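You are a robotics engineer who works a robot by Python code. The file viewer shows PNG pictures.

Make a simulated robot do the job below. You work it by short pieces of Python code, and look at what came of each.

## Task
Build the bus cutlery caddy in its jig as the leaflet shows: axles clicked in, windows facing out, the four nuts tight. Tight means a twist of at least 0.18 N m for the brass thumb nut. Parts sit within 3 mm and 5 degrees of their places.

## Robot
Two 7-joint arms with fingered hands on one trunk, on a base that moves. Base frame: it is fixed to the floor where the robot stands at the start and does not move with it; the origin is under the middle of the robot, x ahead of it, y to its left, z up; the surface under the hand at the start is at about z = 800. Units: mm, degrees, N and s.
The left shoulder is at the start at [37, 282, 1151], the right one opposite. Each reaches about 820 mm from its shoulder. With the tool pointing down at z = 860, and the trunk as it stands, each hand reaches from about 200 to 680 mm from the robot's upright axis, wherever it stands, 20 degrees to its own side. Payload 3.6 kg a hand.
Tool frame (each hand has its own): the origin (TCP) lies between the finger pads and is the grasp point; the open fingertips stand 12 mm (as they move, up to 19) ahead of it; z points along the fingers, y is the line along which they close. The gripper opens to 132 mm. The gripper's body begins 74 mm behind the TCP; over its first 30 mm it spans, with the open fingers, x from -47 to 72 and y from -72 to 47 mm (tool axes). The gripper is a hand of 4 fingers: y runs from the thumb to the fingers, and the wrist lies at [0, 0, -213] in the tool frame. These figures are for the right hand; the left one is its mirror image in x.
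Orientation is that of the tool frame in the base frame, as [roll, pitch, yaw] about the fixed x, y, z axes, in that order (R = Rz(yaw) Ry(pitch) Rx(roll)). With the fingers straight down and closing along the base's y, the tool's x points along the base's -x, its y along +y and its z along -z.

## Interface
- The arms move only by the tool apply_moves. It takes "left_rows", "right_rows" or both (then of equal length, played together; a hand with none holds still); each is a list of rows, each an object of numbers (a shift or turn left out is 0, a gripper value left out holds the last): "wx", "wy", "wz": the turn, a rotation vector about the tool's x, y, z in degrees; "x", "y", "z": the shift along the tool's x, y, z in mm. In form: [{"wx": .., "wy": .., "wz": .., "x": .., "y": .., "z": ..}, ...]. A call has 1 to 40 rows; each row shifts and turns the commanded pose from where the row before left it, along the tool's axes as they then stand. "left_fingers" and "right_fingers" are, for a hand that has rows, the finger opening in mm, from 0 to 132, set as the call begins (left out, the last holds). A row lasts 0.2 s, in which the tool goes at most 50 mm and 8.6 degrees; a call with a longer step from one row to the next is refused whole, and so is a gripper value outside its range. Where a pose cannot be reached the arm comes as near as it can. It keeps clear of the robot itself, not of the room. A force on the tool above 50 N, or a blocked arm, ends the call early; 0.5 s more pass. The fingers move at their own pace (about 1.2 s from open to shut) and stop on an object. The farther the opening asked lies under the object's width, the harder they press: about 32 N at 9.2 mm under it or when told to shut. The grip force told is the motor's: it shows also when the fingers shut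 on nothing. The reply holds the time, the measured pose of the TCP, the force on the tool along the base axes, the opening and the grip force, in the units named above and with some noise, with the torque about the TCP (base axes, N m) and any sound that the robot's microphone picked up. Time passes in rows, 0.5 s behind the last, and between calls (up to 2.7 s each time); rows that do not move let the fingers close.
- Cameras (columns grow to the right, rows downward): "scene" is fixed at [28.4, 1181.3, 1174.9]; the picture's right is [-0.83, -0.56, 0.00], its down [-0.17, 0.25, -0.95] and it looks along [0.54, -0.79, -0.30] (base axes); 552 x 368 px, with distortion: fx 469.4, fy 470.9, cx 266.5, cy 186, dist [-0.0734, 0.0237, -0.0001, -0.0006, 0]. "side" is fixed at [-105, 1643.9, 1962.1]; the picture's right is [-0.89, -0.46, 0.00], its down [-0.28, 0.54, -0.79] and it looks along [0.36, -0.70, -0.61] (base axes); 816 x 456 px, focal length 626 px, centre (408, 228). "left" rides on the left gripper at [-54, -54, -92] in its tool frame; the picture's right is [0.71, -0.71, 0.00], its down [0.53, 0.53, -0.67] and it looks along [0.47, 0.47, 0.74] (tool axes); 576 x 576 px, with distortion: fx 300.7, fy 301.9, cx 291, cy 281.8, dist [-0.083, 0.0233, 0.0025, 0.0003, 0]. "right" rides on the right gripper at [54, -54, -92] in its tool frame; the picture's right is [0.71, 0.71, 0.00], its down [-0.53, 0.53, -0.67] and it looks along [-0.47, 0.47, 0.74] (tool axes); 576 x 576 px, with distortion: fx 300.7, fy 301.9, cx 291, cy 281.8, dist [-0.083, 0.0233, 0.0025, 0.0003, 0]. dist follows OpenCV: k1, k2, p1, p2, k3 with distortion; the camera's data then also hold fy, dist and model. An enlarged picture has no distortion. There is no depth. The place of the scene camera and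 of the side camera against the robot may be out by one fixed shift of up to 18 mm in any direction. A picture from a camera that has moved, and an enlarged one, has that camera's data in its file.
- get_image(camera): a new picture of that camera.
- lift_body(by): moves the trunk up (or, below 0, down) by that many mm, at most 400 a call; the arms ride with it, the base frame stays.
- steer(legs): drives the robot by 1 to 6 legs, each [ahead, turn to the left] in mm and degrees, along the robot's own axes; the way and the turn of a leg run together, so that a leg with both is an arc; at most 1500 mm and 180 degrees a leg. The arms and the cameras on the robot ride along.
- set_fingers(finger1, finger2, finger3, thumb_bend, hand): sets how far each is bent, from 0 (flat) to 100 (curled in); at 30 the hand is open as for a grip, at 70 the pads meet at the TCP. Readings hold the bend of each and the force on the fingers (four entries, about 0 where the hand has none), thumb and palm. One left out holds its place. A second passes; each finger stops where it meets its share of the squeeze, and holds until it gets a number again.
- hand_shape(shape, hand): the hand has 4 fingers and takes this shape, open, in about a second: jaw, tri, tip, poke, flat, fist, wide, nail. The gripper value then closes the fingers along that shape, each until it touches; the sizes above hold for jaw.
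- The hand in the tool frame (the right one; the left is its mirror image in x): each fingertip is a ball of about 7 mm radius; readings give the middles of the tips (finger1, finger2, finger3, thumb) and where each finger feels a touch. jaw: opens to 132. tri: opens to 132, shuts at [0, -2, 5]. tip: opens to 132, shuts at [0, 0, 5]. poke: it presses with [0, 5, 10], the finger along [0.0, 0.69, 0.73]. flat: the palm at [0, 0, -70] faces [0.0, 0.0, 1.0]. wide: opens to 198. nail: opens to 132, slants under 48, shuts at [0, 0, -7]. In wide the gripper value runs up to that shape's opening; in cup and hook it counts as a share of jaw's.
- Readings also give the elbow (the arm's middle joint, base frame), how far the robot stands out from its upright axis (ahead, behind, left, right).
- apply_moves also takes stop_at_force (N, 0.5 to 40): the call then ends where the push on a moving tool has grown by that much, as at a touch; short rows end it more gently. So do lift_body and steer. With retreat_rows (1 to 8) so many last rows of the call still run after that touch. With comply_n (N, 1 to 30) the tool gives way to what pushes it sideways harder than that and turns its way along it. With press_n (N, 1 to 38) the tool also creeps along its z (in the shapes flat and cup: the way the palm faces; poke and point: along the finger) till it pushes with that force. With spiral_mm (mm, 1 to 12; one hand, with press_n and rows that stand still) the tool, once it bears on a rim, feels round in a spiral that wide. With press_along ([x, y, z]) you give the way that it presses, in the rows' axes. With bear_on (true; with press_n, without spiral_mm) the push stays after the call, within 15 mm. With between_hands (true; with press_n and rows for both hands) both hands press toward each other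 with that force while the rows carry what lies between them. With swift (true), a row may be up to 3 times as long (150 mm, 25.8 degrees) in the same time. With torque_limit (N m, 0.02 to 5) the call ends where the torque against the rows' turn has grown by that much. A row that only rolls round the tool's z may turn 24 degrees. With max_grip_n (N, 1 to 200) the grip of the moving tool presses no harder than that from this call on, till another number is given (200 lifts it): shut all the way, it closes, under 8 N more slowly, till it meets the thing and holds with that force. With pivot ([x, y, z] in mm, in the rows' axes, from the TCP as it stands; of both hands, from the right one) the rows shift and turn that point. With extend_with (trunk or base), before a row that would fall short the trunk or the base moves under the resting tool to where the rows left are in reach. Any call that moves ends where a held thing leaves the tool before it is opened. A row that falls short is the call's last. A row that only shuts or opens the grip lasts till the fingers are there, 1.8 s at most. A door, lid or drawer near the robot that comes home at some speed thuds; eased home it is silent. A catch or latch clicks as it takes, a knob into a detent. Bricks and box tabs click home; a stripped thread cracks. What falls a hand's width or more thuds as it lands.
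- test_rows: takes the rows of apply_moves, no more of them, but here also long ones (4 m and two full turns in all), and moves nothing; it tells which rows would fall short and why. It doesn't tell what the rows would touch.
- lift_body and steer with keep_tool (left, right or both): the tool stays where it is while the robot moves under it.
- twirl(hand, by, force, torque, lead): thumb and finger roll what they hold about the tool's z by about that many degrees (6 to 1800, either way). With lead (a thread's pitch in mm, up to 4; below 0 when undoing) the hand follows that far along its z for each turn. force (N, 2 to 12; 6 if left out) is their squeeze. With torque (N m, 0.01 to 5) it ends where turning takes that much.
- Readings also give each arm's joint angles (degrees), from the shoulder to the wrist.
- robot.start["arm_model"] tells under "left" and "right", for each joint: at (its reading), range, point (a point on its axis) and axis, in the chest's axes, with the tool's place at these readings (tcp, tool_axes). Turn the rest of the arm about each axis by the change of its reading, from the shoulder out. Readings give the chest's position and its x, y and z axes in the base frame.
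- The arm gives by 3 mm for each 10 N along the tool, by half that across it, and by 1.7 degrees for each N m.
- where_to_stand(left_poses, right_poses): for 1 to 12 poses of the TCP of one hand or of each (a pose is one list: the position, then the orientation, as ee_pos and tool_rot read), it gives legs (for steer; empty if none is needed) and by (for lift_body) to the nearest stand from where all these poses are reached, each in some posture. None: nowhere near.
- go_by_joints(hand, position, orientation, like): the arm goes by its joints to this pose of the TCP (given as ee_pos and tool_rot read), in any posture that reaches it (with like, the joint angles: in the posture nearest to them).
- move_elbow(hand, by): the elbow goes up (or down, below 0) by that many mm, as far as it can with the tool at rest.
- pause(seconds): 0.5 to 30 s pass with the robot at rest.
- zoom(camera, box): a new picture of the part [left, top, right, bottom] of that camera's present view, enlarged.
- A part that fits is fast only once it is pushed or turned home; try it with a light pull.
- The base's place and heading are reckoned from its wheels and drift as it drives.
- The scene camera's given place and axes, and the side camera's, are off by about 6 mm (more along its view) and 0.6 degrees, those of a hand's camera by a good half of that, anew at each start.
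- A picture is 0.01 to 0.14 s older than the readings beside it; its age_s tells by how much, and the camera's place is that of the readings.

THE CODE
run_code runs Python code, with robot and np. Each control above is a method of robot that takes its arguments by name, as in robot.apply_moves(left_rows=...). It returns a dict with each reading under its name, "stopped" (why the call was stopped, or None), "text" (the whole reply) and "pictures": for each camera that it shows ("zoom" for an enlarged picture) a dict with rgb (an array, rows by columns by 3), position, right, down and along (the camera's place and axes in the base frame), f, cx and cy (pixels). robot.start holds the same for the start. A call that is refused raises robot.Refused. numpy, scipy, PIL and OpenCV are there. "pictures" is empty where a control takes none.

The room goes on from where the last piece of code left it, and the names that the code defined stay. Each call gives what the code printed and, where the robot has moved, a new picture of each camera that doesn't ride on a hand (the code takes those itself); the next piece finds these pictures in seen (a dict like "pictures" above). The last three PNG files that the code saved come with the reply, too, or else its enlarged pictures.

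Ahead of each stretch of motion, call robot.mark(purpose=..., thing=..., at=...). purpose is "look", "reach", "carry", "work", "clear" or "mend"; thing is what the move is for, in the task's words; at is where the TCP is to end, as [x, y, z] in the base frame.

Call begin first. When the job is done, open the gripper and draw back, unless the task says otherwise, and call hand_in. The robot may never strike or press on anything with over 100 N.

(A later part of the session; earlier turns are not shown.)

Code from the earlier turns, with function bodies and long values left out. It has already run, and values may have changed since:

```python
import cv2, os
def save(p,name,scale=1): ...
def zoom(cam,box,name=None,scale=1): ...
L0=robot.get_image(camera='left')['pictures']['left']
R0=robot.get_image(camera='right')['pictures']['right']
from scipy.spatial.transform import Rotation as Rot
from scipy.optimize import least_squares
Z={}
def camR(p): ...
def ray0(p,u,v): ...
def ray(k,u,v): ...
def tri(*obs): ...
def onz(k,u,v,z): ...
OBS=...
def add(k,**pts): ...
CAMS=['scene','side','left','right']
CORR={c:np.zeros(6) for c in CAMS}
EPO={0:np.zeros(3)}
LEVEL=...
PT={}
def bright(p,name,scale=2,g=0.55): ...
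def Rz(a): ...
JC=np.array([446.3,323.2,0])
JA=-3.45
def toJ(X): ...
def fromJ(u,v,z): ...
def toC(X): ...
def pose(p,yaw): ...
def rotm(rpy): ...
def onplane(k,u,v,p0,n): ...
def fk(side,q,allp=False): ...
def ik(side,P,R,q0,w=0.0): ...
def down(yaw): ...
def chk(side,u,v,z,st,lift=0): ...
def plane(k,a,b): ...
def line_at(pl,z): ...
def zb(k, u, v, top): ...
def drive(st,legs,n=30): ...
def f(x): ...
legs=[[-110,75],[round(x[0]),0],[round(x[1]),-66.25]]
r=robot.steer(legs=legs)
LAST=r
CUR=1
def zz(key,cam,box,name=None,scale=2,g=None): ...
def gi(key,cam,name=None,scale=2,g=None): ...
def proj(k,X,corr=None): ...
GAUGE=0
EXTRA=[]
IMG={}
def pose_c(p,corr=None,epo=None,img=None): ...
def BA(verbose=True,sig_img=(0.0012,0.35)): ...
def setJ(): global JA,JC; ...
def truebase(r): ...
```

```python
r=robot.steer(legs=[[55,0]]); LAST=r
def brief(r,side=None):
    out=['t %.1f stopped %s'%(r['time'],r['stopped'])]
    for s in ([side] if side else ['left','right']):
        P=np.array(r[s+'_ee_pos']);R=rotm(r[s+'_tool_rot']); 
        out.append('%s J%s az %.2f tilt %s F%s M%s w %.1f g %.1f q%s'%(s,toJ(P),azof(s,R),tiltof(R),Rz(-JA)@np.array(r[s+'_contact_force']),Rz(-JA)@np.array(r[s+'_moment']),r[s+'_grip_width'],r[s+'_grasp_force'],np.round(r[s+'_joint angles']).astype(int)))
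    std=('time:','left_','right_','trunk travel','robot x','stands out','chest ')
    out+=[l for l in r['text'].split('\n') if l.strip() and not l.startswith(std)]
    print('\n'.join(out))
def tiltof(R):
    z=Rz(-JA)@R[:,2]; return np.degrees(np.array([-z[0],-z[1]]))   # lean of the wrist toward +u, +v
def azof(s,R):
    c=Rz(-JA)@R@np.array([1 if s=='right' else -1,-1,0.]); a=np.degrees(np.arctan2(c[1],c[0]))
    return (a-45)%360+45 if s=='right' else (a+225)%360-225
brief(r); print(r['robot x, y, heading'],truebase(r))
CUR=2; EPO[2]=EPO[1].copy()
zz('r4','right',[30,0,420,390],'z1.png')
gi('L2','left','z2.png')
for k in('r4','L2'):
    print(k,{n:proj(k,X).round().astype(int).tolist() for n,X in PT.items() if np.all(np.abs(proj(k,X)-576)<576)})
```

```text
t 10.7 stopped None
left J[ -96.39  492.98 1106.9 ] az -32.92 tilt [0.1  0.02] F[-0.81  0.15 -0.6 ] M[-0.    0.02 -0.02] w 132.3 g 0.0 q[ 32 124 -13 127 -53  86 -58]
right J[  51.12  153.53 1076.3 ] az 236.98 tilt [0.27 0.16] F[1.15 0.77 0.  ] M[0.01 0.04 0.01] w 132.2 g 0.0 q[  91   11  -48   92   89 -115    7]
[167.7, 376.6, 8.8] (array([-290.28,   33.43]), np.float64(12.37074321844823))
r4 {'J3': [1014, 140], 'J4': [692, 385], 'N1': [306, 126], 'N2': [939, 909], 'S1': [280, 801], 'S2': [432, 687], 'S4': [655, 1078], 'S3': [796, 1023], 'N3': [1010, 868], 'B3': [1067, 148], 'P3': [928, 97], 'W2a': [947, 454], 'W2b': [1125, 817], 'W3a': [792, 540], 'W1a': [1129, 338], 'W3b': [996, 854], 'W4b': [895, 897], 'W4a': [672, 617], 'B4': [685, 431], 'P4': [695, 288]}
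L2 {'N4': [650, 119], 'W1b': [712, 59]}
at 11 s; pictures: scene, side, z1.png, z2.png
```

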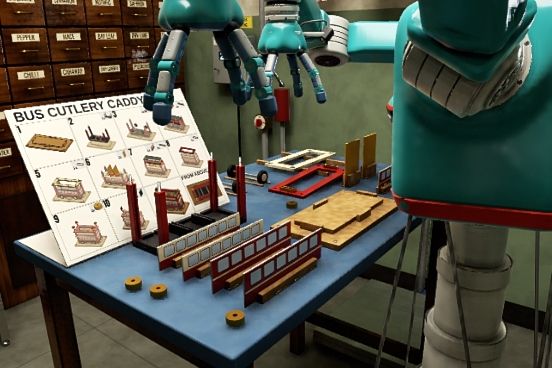

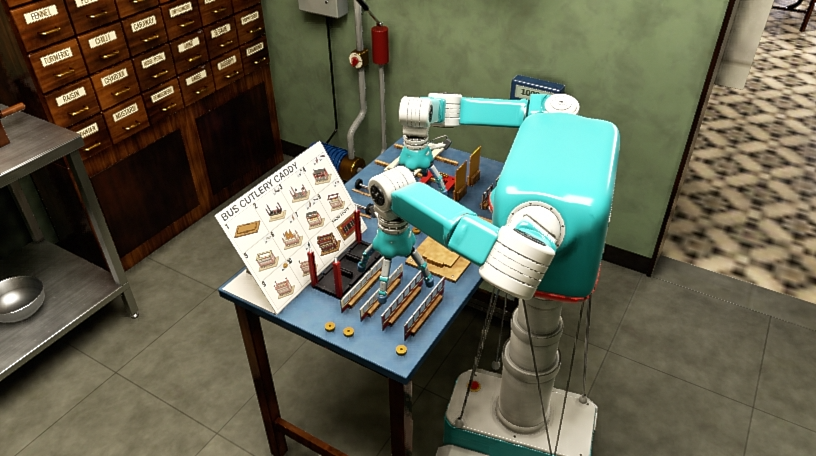

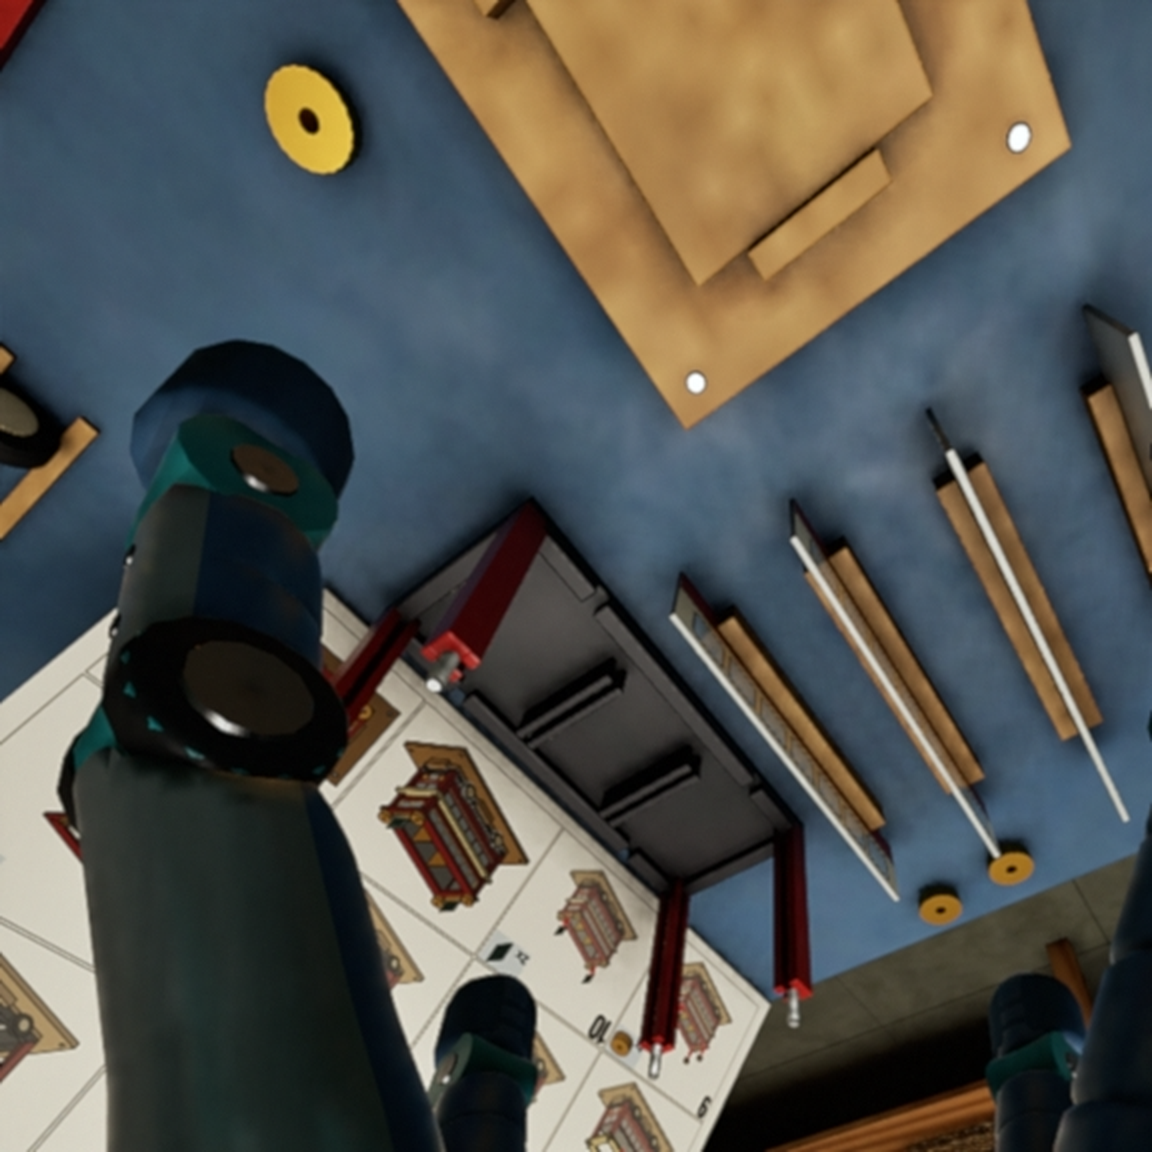

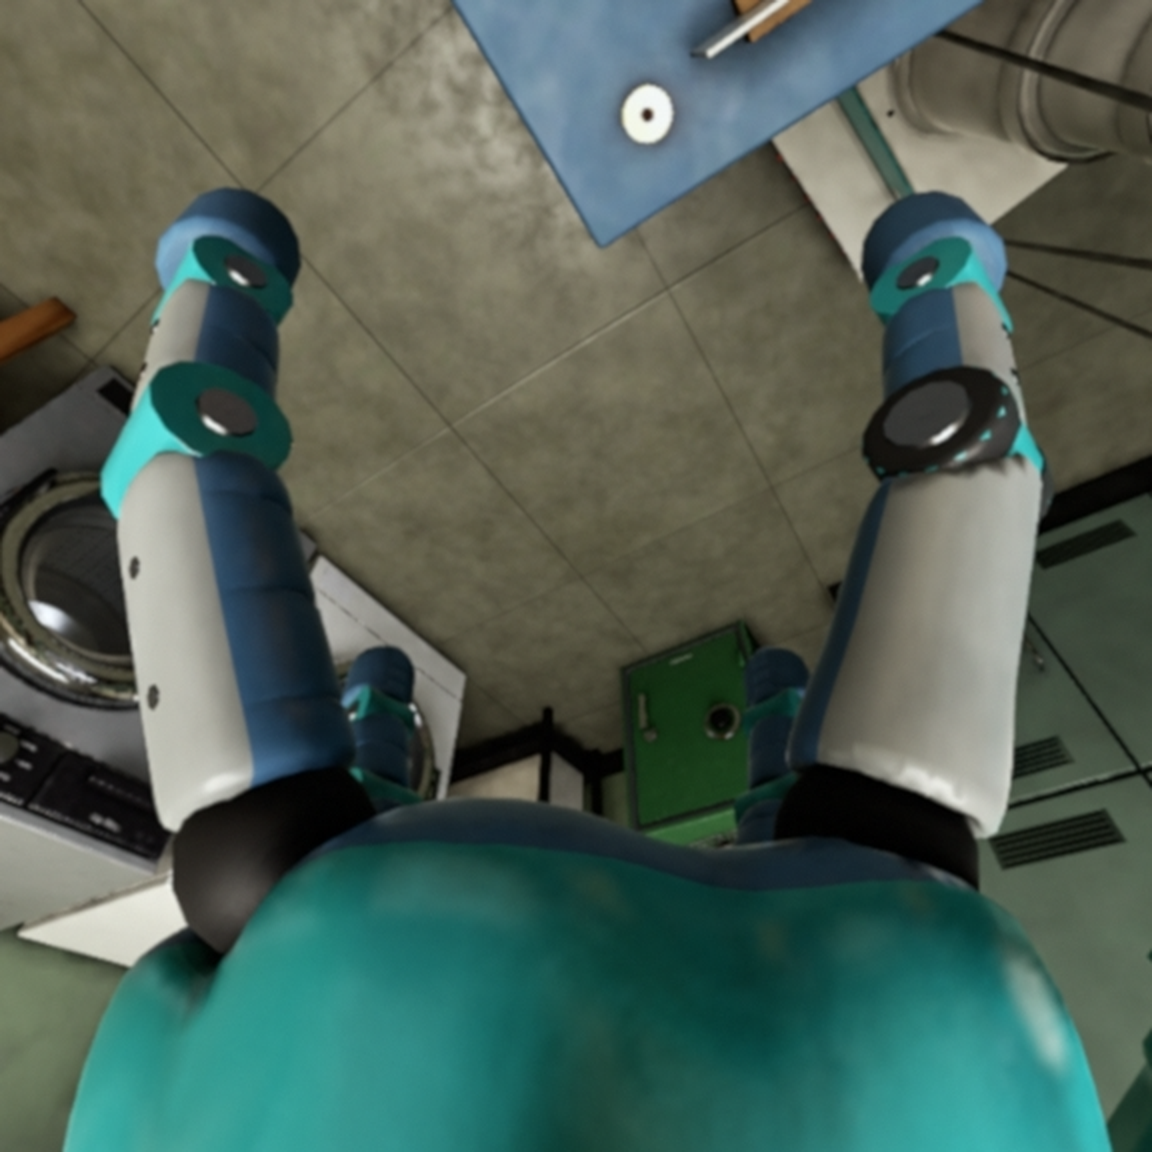

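```python
add('r4',J3=(1018,137),J4=(696,382),N1=(309,120),N2=(940,908),S2=(433,686),S4=(655,1075),S3=(795,1023),N3=(1011,868),B3=(1071,145),P3=(932,96),W2a=(950,452),W2b=(1126,820),W3a=(794,539),W1a=(1133,335),W4b=(897,898),W4a=(674,615),B4=(688,430),P4=(700,286))
add('L2',N4=(647,114),W1b=(707,55))
RD2=LAST
zz('h1','scene',[135,10,285,130],'z1.png',2,0.8)
zz('h2','scene',[245,40,337,110],'z2.png',2,0.8)
zz('h3','side',[365,235,485,315],'z3.png',1.5,0.8);
```

```text
at 11 s; pictures: z1.png, z2.png, z3.png
```

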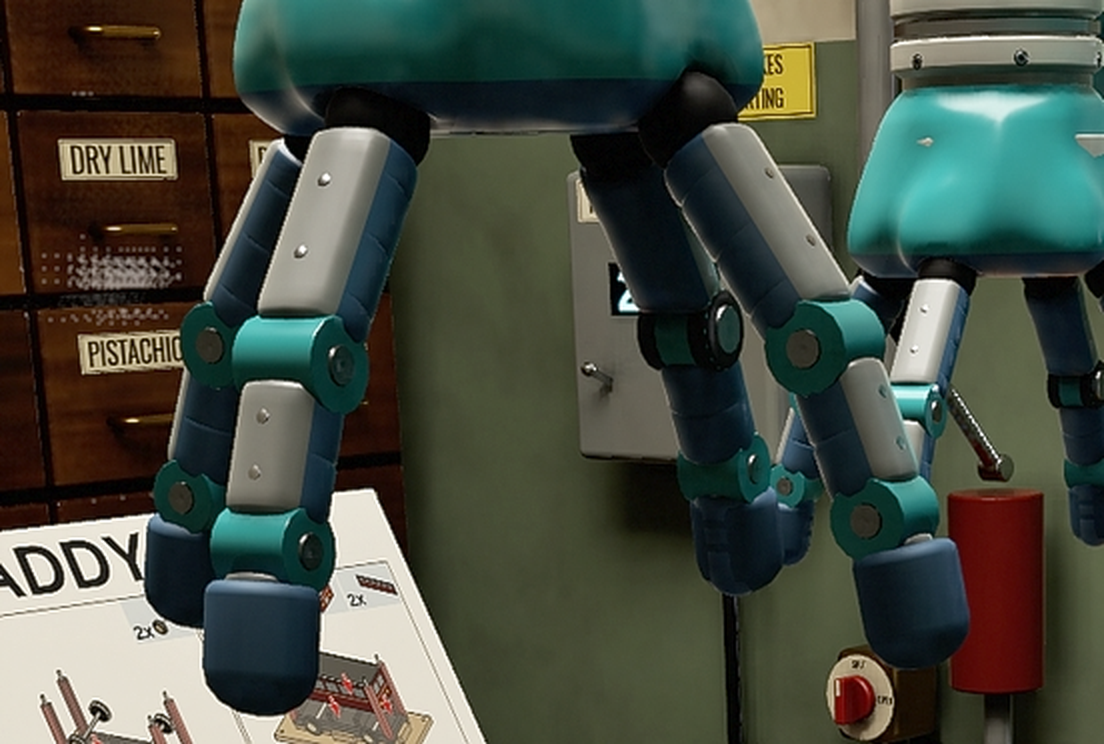

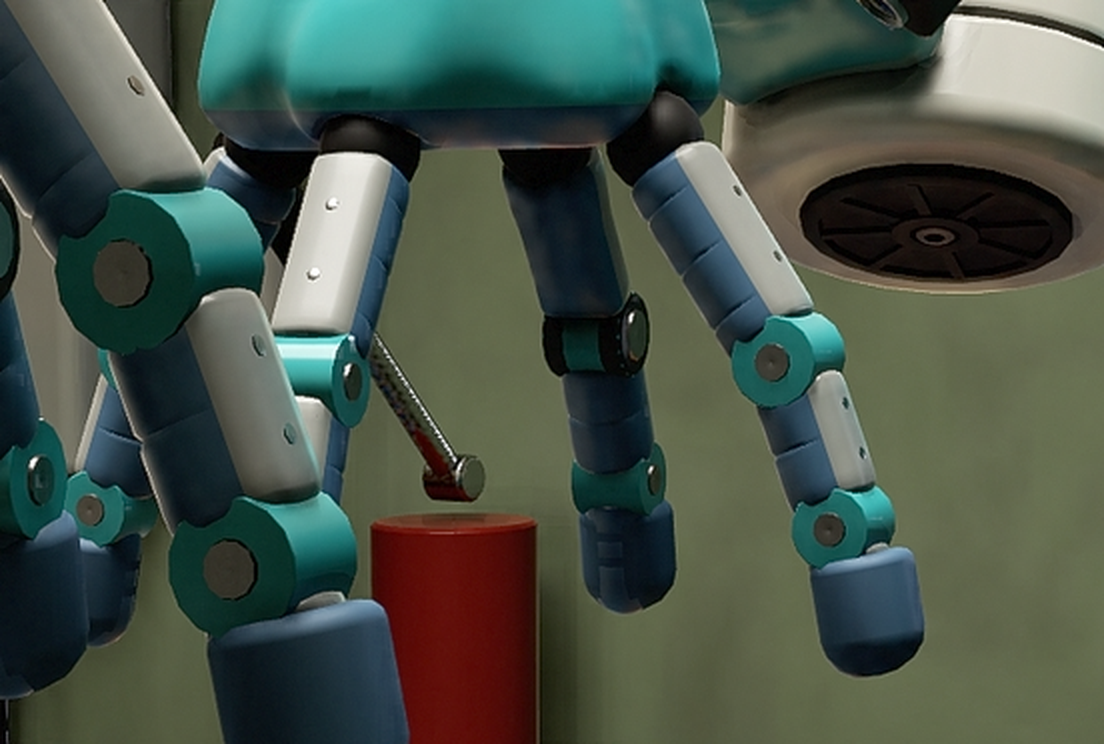

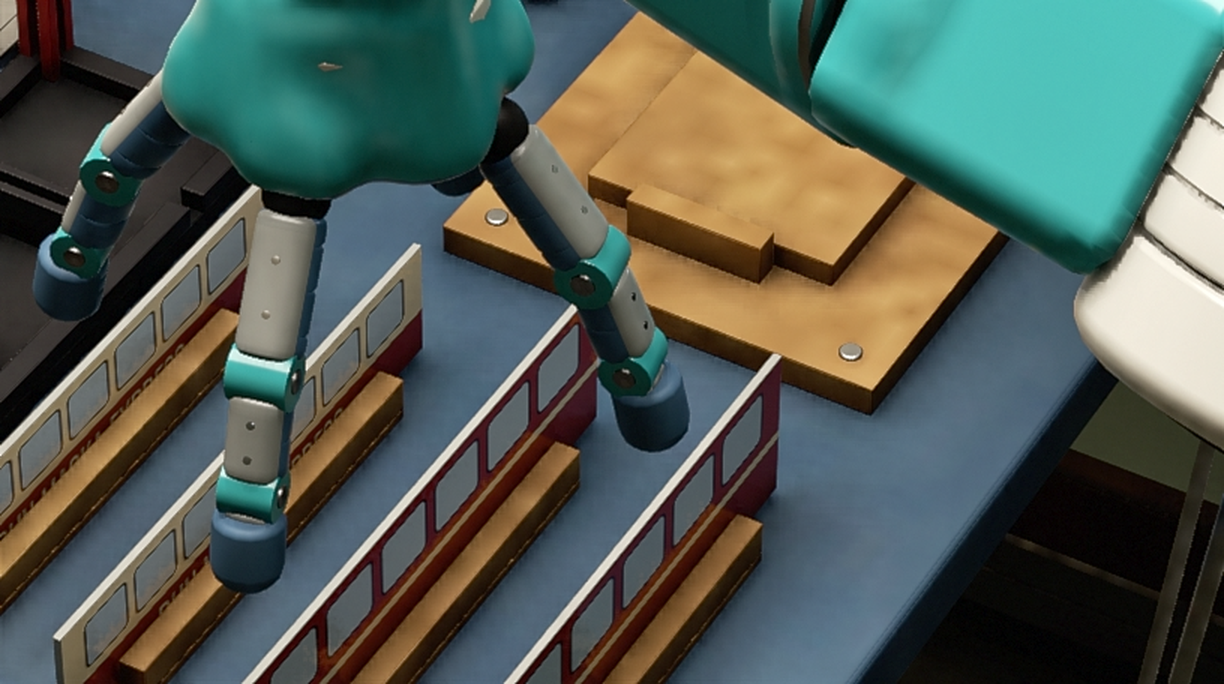

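```python
TP=[]; TPAR={'j1':np.array([59.,9,-38]),'j2':np.array([69.,8,-12]),'j1t':np.array([59.,10,-38])}; TPRIOR={'j2':(-12.,0.5)}
FD={'+x':(1,0),'-x':(-1,0),'+y':(0,1),'-y':(0,-1)}
def addt(k,hand,rd,ep,items,tag=''):
    P=np.array(rd[hand+'_ee_pos'],float);R=rotm(rd[hand+'_tool_rot'])
    for f,s,j,u,v in items: TP.append(dict(k=k,hand=hand,P=P,R=R,ep=ep,f=np.array(FD[f]+(0,),float),s=np.array(FD[s]+(0,),float),j=j+tag,uv=(u,v),id=(hand,ep)+tuple(P.round())))
addt('h1','left',RD2,2,[('-x','+y','j1',208,346),('-x','+y','j2',180,497),('+y','+x','j1',342,365),('+y','+x','j2',311,551),('+x','+y','j1',803,348),('+x','+y','j2',864,521),('-y','+x','j1t',729,325),('-y','+x','j2',757,466)])
addt('h2','right',RD2,2,[('-x','+y','j2',89,510),('+y','+x','j1',353,381),('+x','+y','j1',770,362),('+x','+y','j2',827,528),('-y','+x','j1t',638,329),('-y','+x','j2',655,480)])
addt('h3','left',RD2,2,[('-x','+y','j1',106,182),('-x','+y','j2',73,257),('+y','+x','j1',297,381),('+y','+x','j2',282,499),('+x','+y','j1',583,285),('+x','+y','j2',625,379)])
addt('s11','left',robot.start,0,[('-x','+y','j1',338,400),('-x','+y','j2',291,517),('+x','+y','j1',870,398),('+x','+y','j2',907,526),('+y','+x','j1',551,405),('+y','+x','j2',522,547)])
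addt('l1','left',robot.start,0,[('-x','-y','j1',574,990),('-x','-y','j2',608,665)])
addt('l2','left',robot.start,0,[('-y','-x','j1t',486,695),('-y','-x','j2',479,479)])
addt('r4','right',RD2,2,[('-y','+x','j1t',248,688),('-y','+x','j2',265,468),('-x','-y','j2',449,1068),('+y','+x','j2',1073,1060)])
addt('r3','right',robot.start,0,[('+x','-y','j1',473,761),('+x','-y','j2',455,530)])
CAMPOS={'left':np.array([-54.,-54,-92]),'right':np.array([54.,-54,-92])}
def camaxes(h):
    sx=1 if h=='right' else -1; al=np.array([-sx*54.,54,92-7.3]); al=np.array([-sx*0.4735,0.4735,0.7427]); al/=np.linalg.norm(al); ri=np.array([1.,sx,0])/2**.5; return np.array([ri,np.cross(al,ri),al]).T
for h,p in(('left',L0),('right',R0)):
    R=rotm(robot.start[h+'_tool_rot']);P=np.array(robot.start[h+'_ee_pos']); print(h,R.T@(p['position']-P),np.degrees(Rot.from_matrix((R@camaxes(h)).T@camR(p)).as_rotvec()))
for h,k in(('left','L2'),('right','r4')):
    p=Z[k];R=rotm(RD2[h+'_tool_rot']);P=np.array(RD2[h+'_ee_pos']); print(h,R.T@(p['position']-P),np.degrees(Rot.from_matrix((R@camaxes(h)).T@camR(p)).as_rotvec()))
for i in range(4):
    r=robot.get_image(camera='left'); print(list(r.keys()) if i==0 else '',r['pictures']['left']['position'],r['pictures']['left']['along'].tolist())
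```

```text
left [-54.64 -55.6  -90.8 ] [ 0.07 -0.08 -0.06]
right [ 54.16 -55.14 -91.2 ] [ 0.17 -0.07 -0.01]
left [-54.8  -55.74 -92.5 ] [ 0.15 -0.04  0.03]
right [ 56.37 -54.17 -91.51] [ 0.01 -0.05  0.02]
['stopped', 'text', 'taken', 'pictures'] [ 444.2  774.1 1199.3] [-0.5376, 0.3975, -0.7436]
 [ 444.2  774.1 1199.3] [-0.5376, 0.3975, -0.7436]
 [ 444.2  774.1 1199.3] [-0.5376, 0.3975, -0.7436]
 [ 444.2  774.1 1199.3] [-0.5376, 0.3975, -0.7436]
at 11 s; pictures: none, as the robot has not moved
```

```python
rs=[RD2]
for i in range(3):
    r=robot.pause(seconds=0.5); rs.append(r); LAST=r
    pl=robot.get_image(camera='left')['pictures']['left']; pr=robot.get_image(camera='right')['pictures']['right']
    print(r['time'],r['left_ee_pos'],r['left_tool_rot'],pl['position'],pl['along'].tolist(),'|',r['right_ee_pos'],pr['position'],r['left_joint angles'],r['chest position'],r['robot x, y, heading'],r['left_contact_force'])
print(RD2['left_ee_pos'],RD2['right_ee_pos'],Z['r4']['position'])
```

```text
11.2 [381.8, 821.1, 1106.9] [180.0, -0.1, -171.5] [ 444.3  774.1 1199.4] [-0.5377, 0.3977, -0.7435] | [507.8, 473.1, 1076.2] [ 460.3  411.5 1168.2] [32.5, 124.1, -13.3, 126.9, -52.6, 86.5, -57.6] [172.7, 377.4, 1149.0] [167.7, 376.6, 8.8] [-0.4, -0.3, 0.2]
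11.7 [381.6, 821.1, 1107.0] [180.0, -0.1, -171.5] [ 444.1  774.1 1199.4] [-0.5376, 0.3978, -0.7435] | [507.6, 473.1, 1076.3] [ 460.2  411.5 1168.2] [32.5, 124.1, -13.3, 126.9, -52.6, 86.5, -57.6] [172.5, 377.4, 1149.0] [167.7, 376.6, 8.8] [-1.4, -0.9, -0.2]
12.2 [381.6, 821.1, 1107.0] [180.0, -0.1, -171.5] [ 444.1  774.1 1199.4] [-0.5376, 0.3978, -0.7435] | [507.6, 473.1, 1076.3] [ 460.1  411.5 1168.3] [32.5, 124.1, -13.3, 126.9, -52.6, 86.5, -57.6] [172.5, 377.4, 1149.0] [167.7, 376.6, 8.8] [-0.4, 0.3, 0.9]
[381.6, 821.1, 1106.9] [507.6, 473.1, 1076.3] [ 460.2  411.5 1168.2]
at 12 s; pictures: scene, side
```

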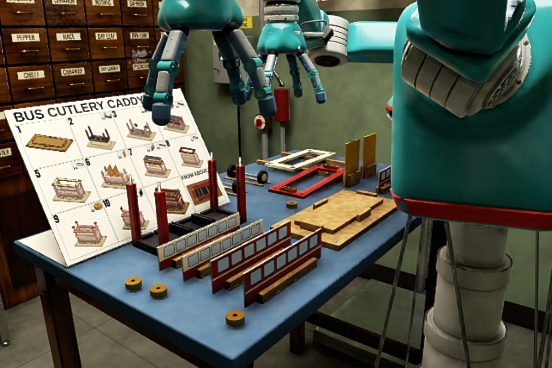

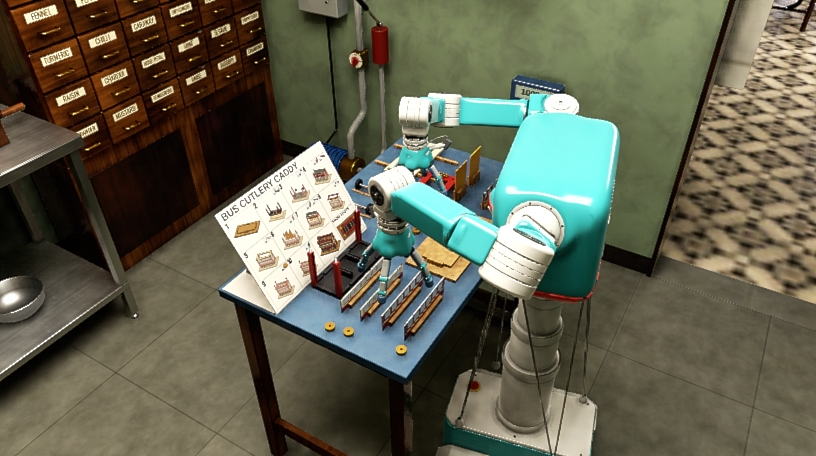

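```python
bases={0:(-4.0,1.3,-0.2),1:(112.1,373.3,8.2),2:(167.7,376.6,8.8)}
ee={'left':[[277.3,410.3,1110.1],[326.8,814.8,1108.9],RD2['left_ee_pos']],'right':[[351.5,47.0,1076.8],[452.6,466.7,1075.1],RD2['right_ee_pos']]}
rr={'left':[[180,-0.1,-179.9],[180,-0.1,-171.6],RD2['left_tool_rot']],'right':[[179.9,-0.1,-180],[-179.9,-0.3,-171.6],RD2['right_tool_rot']]}
for h,ks in(('left',['L0','L1','L2']),('right',['R0','R1','r4'])):
    for i,k in enumerate(ks):
        p=Z[k]; Rt=camR(p)@camaxes(h).T; Pt=p['position']-Rt@CAMPOS[h]
        print(h,k,Pt,np.array(ee[h][i])-Pt,Rot.from_matrix(Rt).as_euler('xyz',degrees=True),rr[h][i])
for h in('left','right'):
    for rd in(robot.start,LAST):
        P,R=fk(h,rd[h+'_joint angles']); print(h,np.array(rd['chest position'])+np.array(rd['chest axes']).T@P,rd[h+'_ee_pos'])
```

```text
left L0 [ 278.15  408.76 1108.81] [-0.85  1.54  1.29] [ 179.97    0.02 -179.91] [180, -0.1, -179.9]
left L1 [ 326.64  813.38 1108.34] [0.16 1.42 0.56] [-179.98    0.04 -171.58] [180, -0.1, -171.6]
left L2 [ 382.89  819.42 1107.2 ] [-1.29  1.68 -0.3 ] [-179.9     0.01 -171.55] [180.0, -0.1, -171.5]
right R0 [ 351.24   45.57 1075.77] [0.26 1.43 1.03] [-179.94   -0.18  179.97] [179.9, -0.1, -180]
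right R1 [ 452.7   466.18 1075.49] [-0.1   0.52 -0.39] [-179.87   -0.31 -171.54] [-179.9, -0.3, -171.6]
right r4 [ 505.35  472.51 1075.81] [2.25 0.59 0.49] [-179.88   -0.29 -171.64] [-179.9, -0.3, -171.6]
left [ 276.96  410.   1111.98] [277.3, 410.3, 1110.1]
left [ 379.98  820.64 1111.63] [381.6, 821.1, 1107.0]
right [ 350.83   46.26 1077.96] [351.5, 47.0, 1076.8]
right [ 505.76  472.78 1078.41] [507.6, 473.1, 1076.3]
at 12 s; pictures: none, as the robot has not moved
```

```python
DLOG={'left':[],'right':[]}
def camtool(h,p):
    Rt=camR(p)@camaxes(h).T; return np.array(p['position'])-Rt@CAMPOS[h],Rt
def logd(h,p,P,rpy):
    Pt,Rt=camtool(h,p); DLOG[h].append(np.r_[Rt.T@(np.array(P)-Pt),Rot.from_matrix(Rt.T@rotm(rpy)).as_rotvec()])
for h,ks in(('left',['L0','L1','L2']),('right',['R0','R1','r4'])):
    for i,k in enumerate(ks): logd(h,Z[k],ee[h][i],rr[h][i])
def delta(h):
    a=np.array(DLOG[h]); return a.sum(0)/(len(a)+1.0)
def toolpose(h,p):
    Pt,Rt=camtool(h,p); d=delta(h); return Pt+Rt@d[:3],Rt@cv2.Rodrigues(d[3:].copy())[0]
for t in TP: t['pic']={('left',0):'L0',('left',2):'L2',('right',0):'R0',('right',2):'r4'}[(t['hand'],t['ep'])]
def addt(k,hand,pic,items,tag=''):
    for f,s,j,u,v in items: TP.append(dict(k=k,hand=hand,pic=pic,ep=Z[pic].get('ep',0),f=np.array(FD[f]+(0,),float),s=np.array(FD[s]+(0,),float),j=j+tag,uv=(u,v)))
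def epo_tf(e):
    Re=cv2.Rodrigues(np.array([0,0,e[2]]))[0]; c0=np.array([420,320,0.]); return Re,c0-Re@c0+np.array([e[0],e[1],0])
def shotid(p):
    if 'shot' not in p: p['shot']=(p['cam'],p.get('ep',0))+tuple(np.round(np.array(p['position'])/1.0))
    return p['shot']
def BA(verbose=True,sig_img=(0.0006,0.2),nfev=20):
    names=[n for n in OBS if len({o[0] for o in OBS[n]})>=2 or any(n in g for g in LEVEL)]
    for n in names:
        if n not in PT: PT[n]=tri(*OBS[n])[0]
    idx={n:i for i,n in enumerate(names)}
    obs=[(idx[n],k,ray0(Z[k],u,v),Z[k]['f']*Z[k].get('scale',1)) for n in names for k,u,v in OBS[n]]
    tob=[(None,t['k'],ray0(Z[t['k']],*t['uv']),Z[t['k']]['f']*Z[t['k']].get('scale',1)) for t in TP]
    al=obs+tob
    keys=sorted({o[1] for o in al}); ki=np.array([keys.index(o[1]) for o in al]); pi=np.array([o[0] for o in obs]); dd=np.array([o[2][:2] for o in al]); ff=np.array([o[3] for o in al])
    sg=np.r_[np.full(len(obs),1.2),[max(1.5,0.25*o[3]/(120 if Z[o[1]]['cam'] in('left','right') else 700)) for o in tob]]
    shots=sorted({shotid(Z[k]) for k in keys if Z[k]['cam'] in('left','right')}); eps=[e for e in EPO if e!=GAUGE]; js=sorted(TPAR)
    tps=[toolpose(t['hand'],Z[t['pic']]) for t in TP]; tP=np.array([a for a,b in tps]); tR=np.array([b for a,b in tps])
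    tj=np.array([js.index(t['j']) for t in TP]); tf=np.array([t['f'] for t in TP]); ts=np.array([t['s'] for t in TP]); epl=sorted(EPO); te=np.array([epl.index(t['ep']) for t in TP])
    th=np.array([t['hand']=='right' for t in TP]).astype(int)
    S6=np.array([1e-3]*3+[1]*3); S3=np.array([1,1,1e-3]); n1=24+3*len(eps); n2=n1+6*len(shots); n3=n2+3*len(js); n4=n3+6
    def unpack(x):
        epo={GAUGE:np.zeros(3)}; epo.update({e:x[24+3*i:27+3*i]*S3 for i,e in enumerate(eps)})
        return {c:x[6*i:6*i+6]*S6 for i,c in enumerate(CAMS)},epo,{s:x[n1+6*i:n1+6*i+6]*S6 for i,s in enumerate(shots)},x[n2:n3].reshape(-1,3),x[n3:n4].reshape(2,3),x[n4:].reshape(-1,3)
    def res(x):
        corr,epo,img,tp,dh,P=unpack(x); ps=[pose_c(Z[k],corr,epo,img) for k in keys]
        O=np.array([p[0] for p in ps])[ki];R=np.array([p[1] for p in ps])[ki]
        a=tp[tj]; loc=tf*a[:,:1]+ts*a[:,1:2]+np.array([0,0,1.])*a[:,2:]+dh[th]
        W=np.einsum('nij,nj->ni',tR,loc)+tP; T=[epo_tf(epo[e]) for e in epl]
        W=np.einsum('nij,nj->ni',np.array([t[0] for t in T])[te],W)+np.array([t[1] for t in T])[te]
        q=np.einsum('ni,nij->nj',np.r_[P[pi],W]-O,R); r=[((q[:,:2]/q[:,2:]-dd)*(ff/sg)[:,None]).ravel()]
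        for c in CAMS:
            s=(0.01,25) if c in('scene','side') else (0.005,3.5)
            r+=[corr[c][:3]/s[0],corr[c][3:]/s[1]]
        for e in eps: r.append(epo[e]/[50,50,0.1])
        for s in shots: r+=[img[s][:3]/sig_img[0],img[s][3:]/sig_img[1]]
        for j,(m,s) in TPRIOR.items(): r.append([(tp[js.index(j),2]-m)/s])
        r.append([(tp[js.index('j1t'),0]-tp[js.index('j1'),0])/0.3,(tp[js.index('j1t'),2]-tp[js.index('j1'),2])/0.3])
        r.append((dh/np.array([[0.8/np.sqrt(len(DLOG[h])+1)] for h in('left','right')])).ravel())
        for g in LEVEL:
            z=np.array([P[idx[n],2] for n in g if n in idx]); r.append((z-z.mean())/0.2)
        for fx in EXTRA: r.append(np.atleast_1d(fx(lambda n:P[idx[n]],corr)))
        return np.concatenate(r)
    x0=np.concatenate([CORR[c]/S6 for c in CAMS]+[EPO[e]/S3 for e in eps]+[IMG.get(s,np.zeros(6))/S6 for s in shots]+[TPAR[j] for j in js]+[np.zeros(6)]+[PT[n] for n in names])
    s=least_squares(res,x0,loss='soft_l1',f_scale=2.5,max_nfev=nfev)
    corr,epo,img,tp,dh,P=unpack(s.x); CORR.update(corr); EPO.update(epo); IMG.update(img); TPAR.update({j:tp[i].copy() for i,j in enumerate(js)})
    for n in names: PT[n]=P[idx[n]].copy()
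    r=res(s.x)[:2*len(al)].reshape(-1,2)*sg[:,None]
    sd=np.sqrt(np.diag(np.linalg.pinv(s.jac.T@s.jac)))
    print('rms px %.2f tool %.2f'%(np.sqrt((r[:len(obs)]**2).mean()),np.sqrt((r[len(obs):]**2).mean())))
    for n,((i,k,d,f),e) in enumerate(zip(al,r)):
        if np.linalg.norm(e)>2.5*sg[n]: print('  ',names[i] if i is not None else (TP[n-len(obs)]['j'],TP[n-len(obs)]['f']),k,e)
    if verbose:
        for i,c in enumerate(CAMS): print(c,np.degrees(CORR[c][:3]),CORR[c][3:],'sd',sd[6*i:6*i+3]*0.0573,sd[6*i+3:6*i+6])
        for e in eps: print('epoch',e,EPO[e][:2],np.degrees(EPO[e][2]).round(2))
        print(TPAR,'dh',dh.ravel(),'J1 sd',sd[n4+3*idx['J1']:n4+3*idx['J1']+3])
    setJ()
# regauge to the present stand
Re,te_=epo_tf(EPO[2])
for n in PT: PT[n]=Re.T@(PT[n]-te_)
EPO[0]=-EPO[2]; EPO[1]=np.zeros(3); EPO[2]=np.zeros(3); GAUGE=2
import time; t=time.time(); BA(nfev=40); print(time.time()-t, delta('left'),delta('right'))
```

```text
rms px 0.68 tool 1.62
   ('j2', array([ 0., -1.,  0.])) h1 [-3.66  3.39]
   ('j2', array([0., 1., 0.])) s11 [ 1.12 -7.67]
   ('j2', array([0., 1., 0.])) r4 [2.75 3.57]
scene [ 0.22 -0.52  0.87] [-22.28   6.11  -1.51] sd [0.04 0.05 0.04] [0.73 0.8  1.63]
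side [-0.03  0.1   0.46] [-29.04  -2.26  -3.95] sd [0.05 0.05 0.06] [1.4  1.44 3.55]
left [ 0.38  0.1  -0.21] [-0.12  3.68 -0.71] sd [0.1  0.07 0.07] [0.42 0.58 0.64]
right [0.03 0.09 0.26] [ 1.99 -2.51  0.65] sd [0.05 0.1  0.08] [0.48 0.55 0.66]
epoch 0 [6.53 0.6 ] -0.29
epoch 1 [-1.81  0.6 ] -0.31
{'j1': array([ 59.05,   7.62, -38.75]), 'j2': array([ 69.18,   6.99, -11.99]), 'j1t': array([ 58.59,   8.5 , -39.17])} dh [ 0.21 -0.13 -0.77 -0.26  0.09  0.78] J1 sd [0.7  1.2  0.96]
jig [452.7  325.24   0.  ] -3.76 base top z 811.6
2.2867374420166016 [ 0.38  1.19 -0.39 -0.    0.   -0.  ] [-0.64  0.55 -0.29 -0.   -0.   -0.  ]
at 12 s; pictures: none, as the robot has not moved
```

```python
def Rof(h,w):
    yaw=w[3]-225 if h=='right' else w[3]+45
    T=cv2.Rodrigues(np.radians([-w[5],w[4],0.]))[0]
    return Rz(JA)@T@down(yaw)
def Wof(h,P,R):
    t=tiltof(R); T=cv2.Rodrigues(np.radians([-t[1],t[0],0.]))[0]
    return np.r_[toJ(P),azof(h,Rz(JA)@T.T@Rz(-JA)@R),t]
NP=[0]; POSE={}; PIC={}
def meas(h,r=None):
    NP[0]+=1; k='%s%d'%(h[0].upper(),100+NP[0]); p=gi(k,h); PIC[h]=k
    if r is not None: logd(h,p,r[h+'_ee_pos'],r[h+'_tool_rot'])
    POSE[h]=toolpose(h,p); return Wof(h,*POSE[h])
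def W(h): return Wof(h,*toolpose(h,Z[PIC[h]]))
def timeline(w0,wps,T=0.6):
    # wps: (pose6 with None = keep, speed)
    ts=[0];ws=[np.array(w0,float)]
    for w,v in wps:
        w=list(w)+[0.,0.][:6-len(w)] if len(w)>=4 else list(w)+[None]*(6-len(w))
        w=np.array([a if b is None else b for a,b in zip(ws[-1],w)],float); d=w-ws[-1]
        ts.append(ts[-1]+max(np.linalg.norm(d[:3])/v,np.linalg.norm(d[3:])/40.,0.02)); ws.append(w)
    ts=np.array(ts);ws=np.array(ws)
    def at(t):
        tt=t-np.linspace(0,T,25); return np.array([np.interp(tt,ts,ws[:,i]).mean() for i in range(6)])
    return at,ts[-1]+T
def torows(h,ws):
    rows=[];P0,R0=fromJ(*ws[0][:3]),Rof(h,ws[0])
    for w in ws[1:]:
        P,R=fromJ(*w[:3]),Rof(h,w); d=R0.T@(P-P0); a=np.degrees(Rot.from_matrix(R0.T@R).as_rotvec())
        rows.append(dict(x=round(d[0],3),y=round(d[1],3),z=round(d[2],3),wx=round(a[0],4),wy=round(a[1],4),wz=round(a[2],4))); P0,R0=P,R
    return [{k:float(v) for k,v in r.items()} for r in rows]
GOAL={}
def go(left=None,right=None,T=0.6,test=False,quiet=False,**kw):
    global LAST
    tl={h:timeline(W(h),w,T) for h,w in(('left',left),('right',right)) if w}
    n=max(1,int(np.ceil(max(t[1] for t in tl.values())/0.2-1e-6))); args={}; path={}
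    for h,(at,D) in tl.items():
        path[h]=[at(D*i/n) for i in range(n+1)]; args[h+'_rows']=torows(h,path[h])
    if test:
        print(n,'rows');print(robot.test_rows(**args)['text'])
        if test>1:
            for h in path: print(np.array(path[h]).round(1))
        return
    r=robot.apply_moves(**args,**kw); LAST=r
    for h in tl: GOAL[h]=path[h][-1]
    report(r,list(tl)); return r
def report(r,hs):
    out=['t %.1f stopped %s'%(r['time'],r['stopped'])]
    for h in hs:
        w=meas(h,r)
        out.append('%s W%s err%s F%s M%s w %.1f g %.1f q%s'%(h,w,(w-GOAL[h]) if h in GOAL else '',Rz(-JA)@np.array(r[h+'_contact_force']),Rz(-JA)@np.array(r[h+'_moment']),r[h+'_grip_width'],r[h+'_grasp_force'],np.round(r[h+'_joint angles']).astype(int)))
    std=('time:','left_','right_','trunk travel','robot x','stands out','chest ')
    out+=[l for l in r['text'].split('\n') if l.strip() and not l.startswith(std)]
    print('\n'.join(out))
def mark(purpose,thing,at): robot.mark(purpose=purpose,thing=thing,at=[round(float(x),1) for x in fromJ(*at[:3])])
print(meas('left'),meas('right'))
for n in sorted(PT): print(n,toJ(PT[n]),end='; ')
go(left=[((170,290,1010,-5),200),((200,278,975,0),150),((200,278,885,0),120)],right=[((250,-60,1040,262),200),((335,-100,930,270),150)],test=True)
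```

```text
[-102.83  489.64 1107.7   -32.77    0.06    0.07] [  43.23  151.09 1076.19  237.15    0.26    0.12]
B1 [  78.92 -149.49  811.6 ]; B2 [ -79.44 -149.41  811.63]; B3 [-79.73 149.41 811.6 ]; B4 [ 79.03 149.59 811.59]; D1a [ 100.2  -266.68  918.23]; D1b [  99.79 -191.95  918.24]; D2a [  99.89 -366.68  918.24]; D2b [ 100.08 -292.6   918.23]; DC1 [ 382.52 -454.56  819.62]; DC2 [ 276.6  -454.8   819.59]; DC3 [ 276.29 -216.65  819.55]; DC4 [ 383.28 -216.62  819.58]; E1a [   5.16 -266.47  859.2 ]; E1b [   5.24 -192.54  859.18]; E2a [   5.   -365.74  859.24]; E2b [   4.99 -292.44  859.35]; G1a [   4.37 -446.28  840.45]; G1b [   4.28 -409.58  840.53]; G2a [ -71.55 -443.72  840.54]; G2b [ -69.63 -409.66  840.63]; J1 [  66.   -137.81  812.56]; J2 [ -65.49 -137.69  812.57]; J3 [-65.63 137.75 812.72]; J4 [ 66.34 137.65 812.65]; N1 [125.33   8.23 812.61]; N2 [115.08 458.11 812.54]; N3 [ 64.16 448.86 812.6 ]; N4 [-79.42 433.06 812.53]; P1 [  45.38 -112.83  821.26]; P2 [ -45.53 -112.15  821.31]; P3 [-45.63 112.34 821.18]; P4 [ 45.23 112.64 821.28]; RH1 [ 234.07 -279.7   821.09]; RH2 [ 152.68 -280.22  821.19]; RH3 [150.55 -69.84 808.38]; RH4 [232.23 -69.46 808.36]; S1 [240.77 144.28 941.97]; S2 [161.17 142.24 942.02]; S3 [160.16 354.3  942.01]; S4 [241.95 354.21 941.92]; U1a [ -69.46 -266.26  847.3 ]; U1b [ -69.48 -192.64  847.49]; U2a [ -69.8  -365.76  847.3 ]; U2b [ -69.59 -292.27  847.27]; W1a [-69.66 197.81 859.17]; W1b [-69.15 400.08 859.17]; W2a [ -4.64 198.02 859.15]; W2b [ -5.06 400.45 859.26]; W3a [ 60.27 197.73 847.14]; W3b [ 59.8  400.4  847.28]; W4a [119.46 198.   847.25]; W4b [119.87 399.91 847.28]; 18 rows
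every row is in reach
left fingertips at the last pose, as now bent (base frame): [[724.0, 638.0, 882.0], [621.0, 645.0, 882.0], [615.0, 542.0, 882.0], [718.0, 535.0, 882.0]]
right fingertips at the last pose, as now bent (base frame): [[728.0, 156.0, 926.0], [734.0, 257.0, 926.0], [836.0, 251.0, 926.0], [830.0, 148.0, 926.0]]
at 12 s; pictures: scene, side
```

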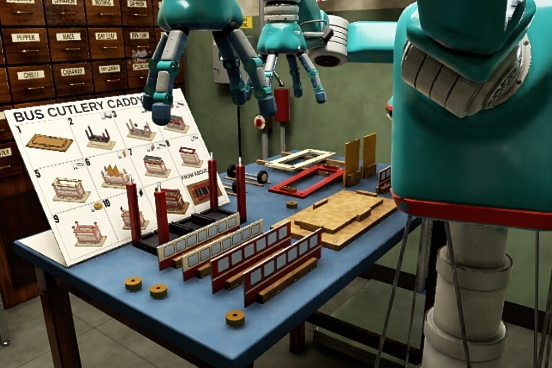

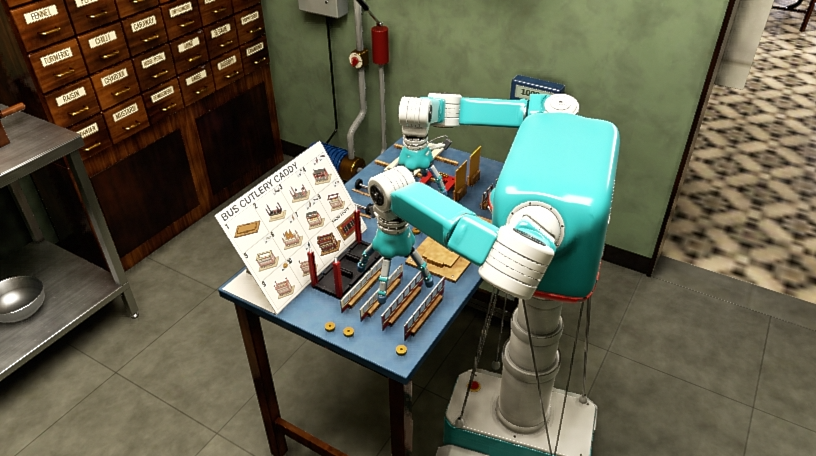

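```python
mark('reach','chassis',(201,280,885))
r=go(left=[((170,290,1010,-5),200),((201,280,975,0),150),((201,280,880,0),120)],right=[((250,-60,1040,262),200),((352,-100,900,270),150)],left_fingers=45,right_fingers=36)
print(r['left_fingertips'],r['right_fingertips'],r['chest position'],r['left_elbow'],r['right_elbow'])
def show(k,name,g=0.8): bright(Z[k],name,Z[k]['scale'],g)
def pp(k,pts=None):
    p=Z[k];h,w=p['rgb'].shape[:2];s=p['scale']
    print(k,{n:proj(k,X).round().astype(int).tolist() for n,X in (pts or PT).items() if np.all(proj(k,X)>0) and np.all(proj(k,X)<[w*s,h*s])})
show(PIC['left'],'z1.png',0.7); show(PIC['right'],'z2.png'); pp(PIC['left']); pp(PIC['right'])
```

```text
t 18.4 stopped None
left W[198.74 280.32 881.48   0.14   0.07   0.13] err[-2.26  0.32  1.48  0.14  0.07  0.13] F[-0.27  0.98 -0.2 ] M[ 0.   -0.01  0.01] w 45.4 g 0.0 q[ 82  36 -79  77 -91  81  -1]
right W[ 353.67 -101.4   900.49  269.98   -0.16   -0.19] err[ 1.67 -1.4   0.49 -0.02 -0.16 -0.19] F[-0.5  -0.03 -0.7 ] M[ 0.01 -0.05  0.01] w 36.3 g 0.0 q[ 78  41 -69  57  86 -86 -92]
left joints allow a turn about the tool's z of: [170.0, -170.0]
right joints allow a turn about the tool's z of: [260.0, -80.0]
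[[-29.9, -0.1, 5.3], [-0.1, 28.7, 5.1], [29.2, 0.1, 5.2], [-0.2, -29.4, 4.5]] [[24.6, 0.0, 4.9], [-0.2, 24.3, 5.2], [-25.4, -0.1, 4.8], [-0.1, -24.3, 5.6]] [173.8, 377.1, 1148.8] [459.5, 786.7, 1139.8] [558.5, 40.4, 1137.1]
L103 {'J3': [819, 812], 'J4': [901, 672], 'N2': [128, 589], 'N4': [327, 821], 'S3': [159, 919], 'N3': [203, 671], 'B3': [793, 821], 'P3': [877, 809], 'W2a': [756, 849], 'W2b': [320, 846], 'W3a': [784, 750], 'W1b': [356, 897], 'W1a': [731, 899], 'W3b': [283, 748], 'W4b': [226, 651], 'W4a': [824, 655], 'B4': [884, 651], 'P4': [943, 715]}
R104 {'J4': [1057, 759], 'N1': [1084, 610], 'N2': [829, 933], 'N4': [1035, 917], 'S1': [834, 1037], 'S2': [1010, 1030], 'S4': [743, 1094], 'S3': [860, 1091], 'RH3': [1128, 455], 'RH4': [916, 453], 'N3': [883, 928], 'W2b': [1000, 966], 'W3a': [1045, 858], 'W1b': [1072, 963], 'W3b': [921, 953], 'W4b': [854, 956], 'W4a': [955, 861], 'B4': [1026, 768], 'P4': [1123, 748]}
at 18 s; pictures: scene, side, z1.png, z2.png
```

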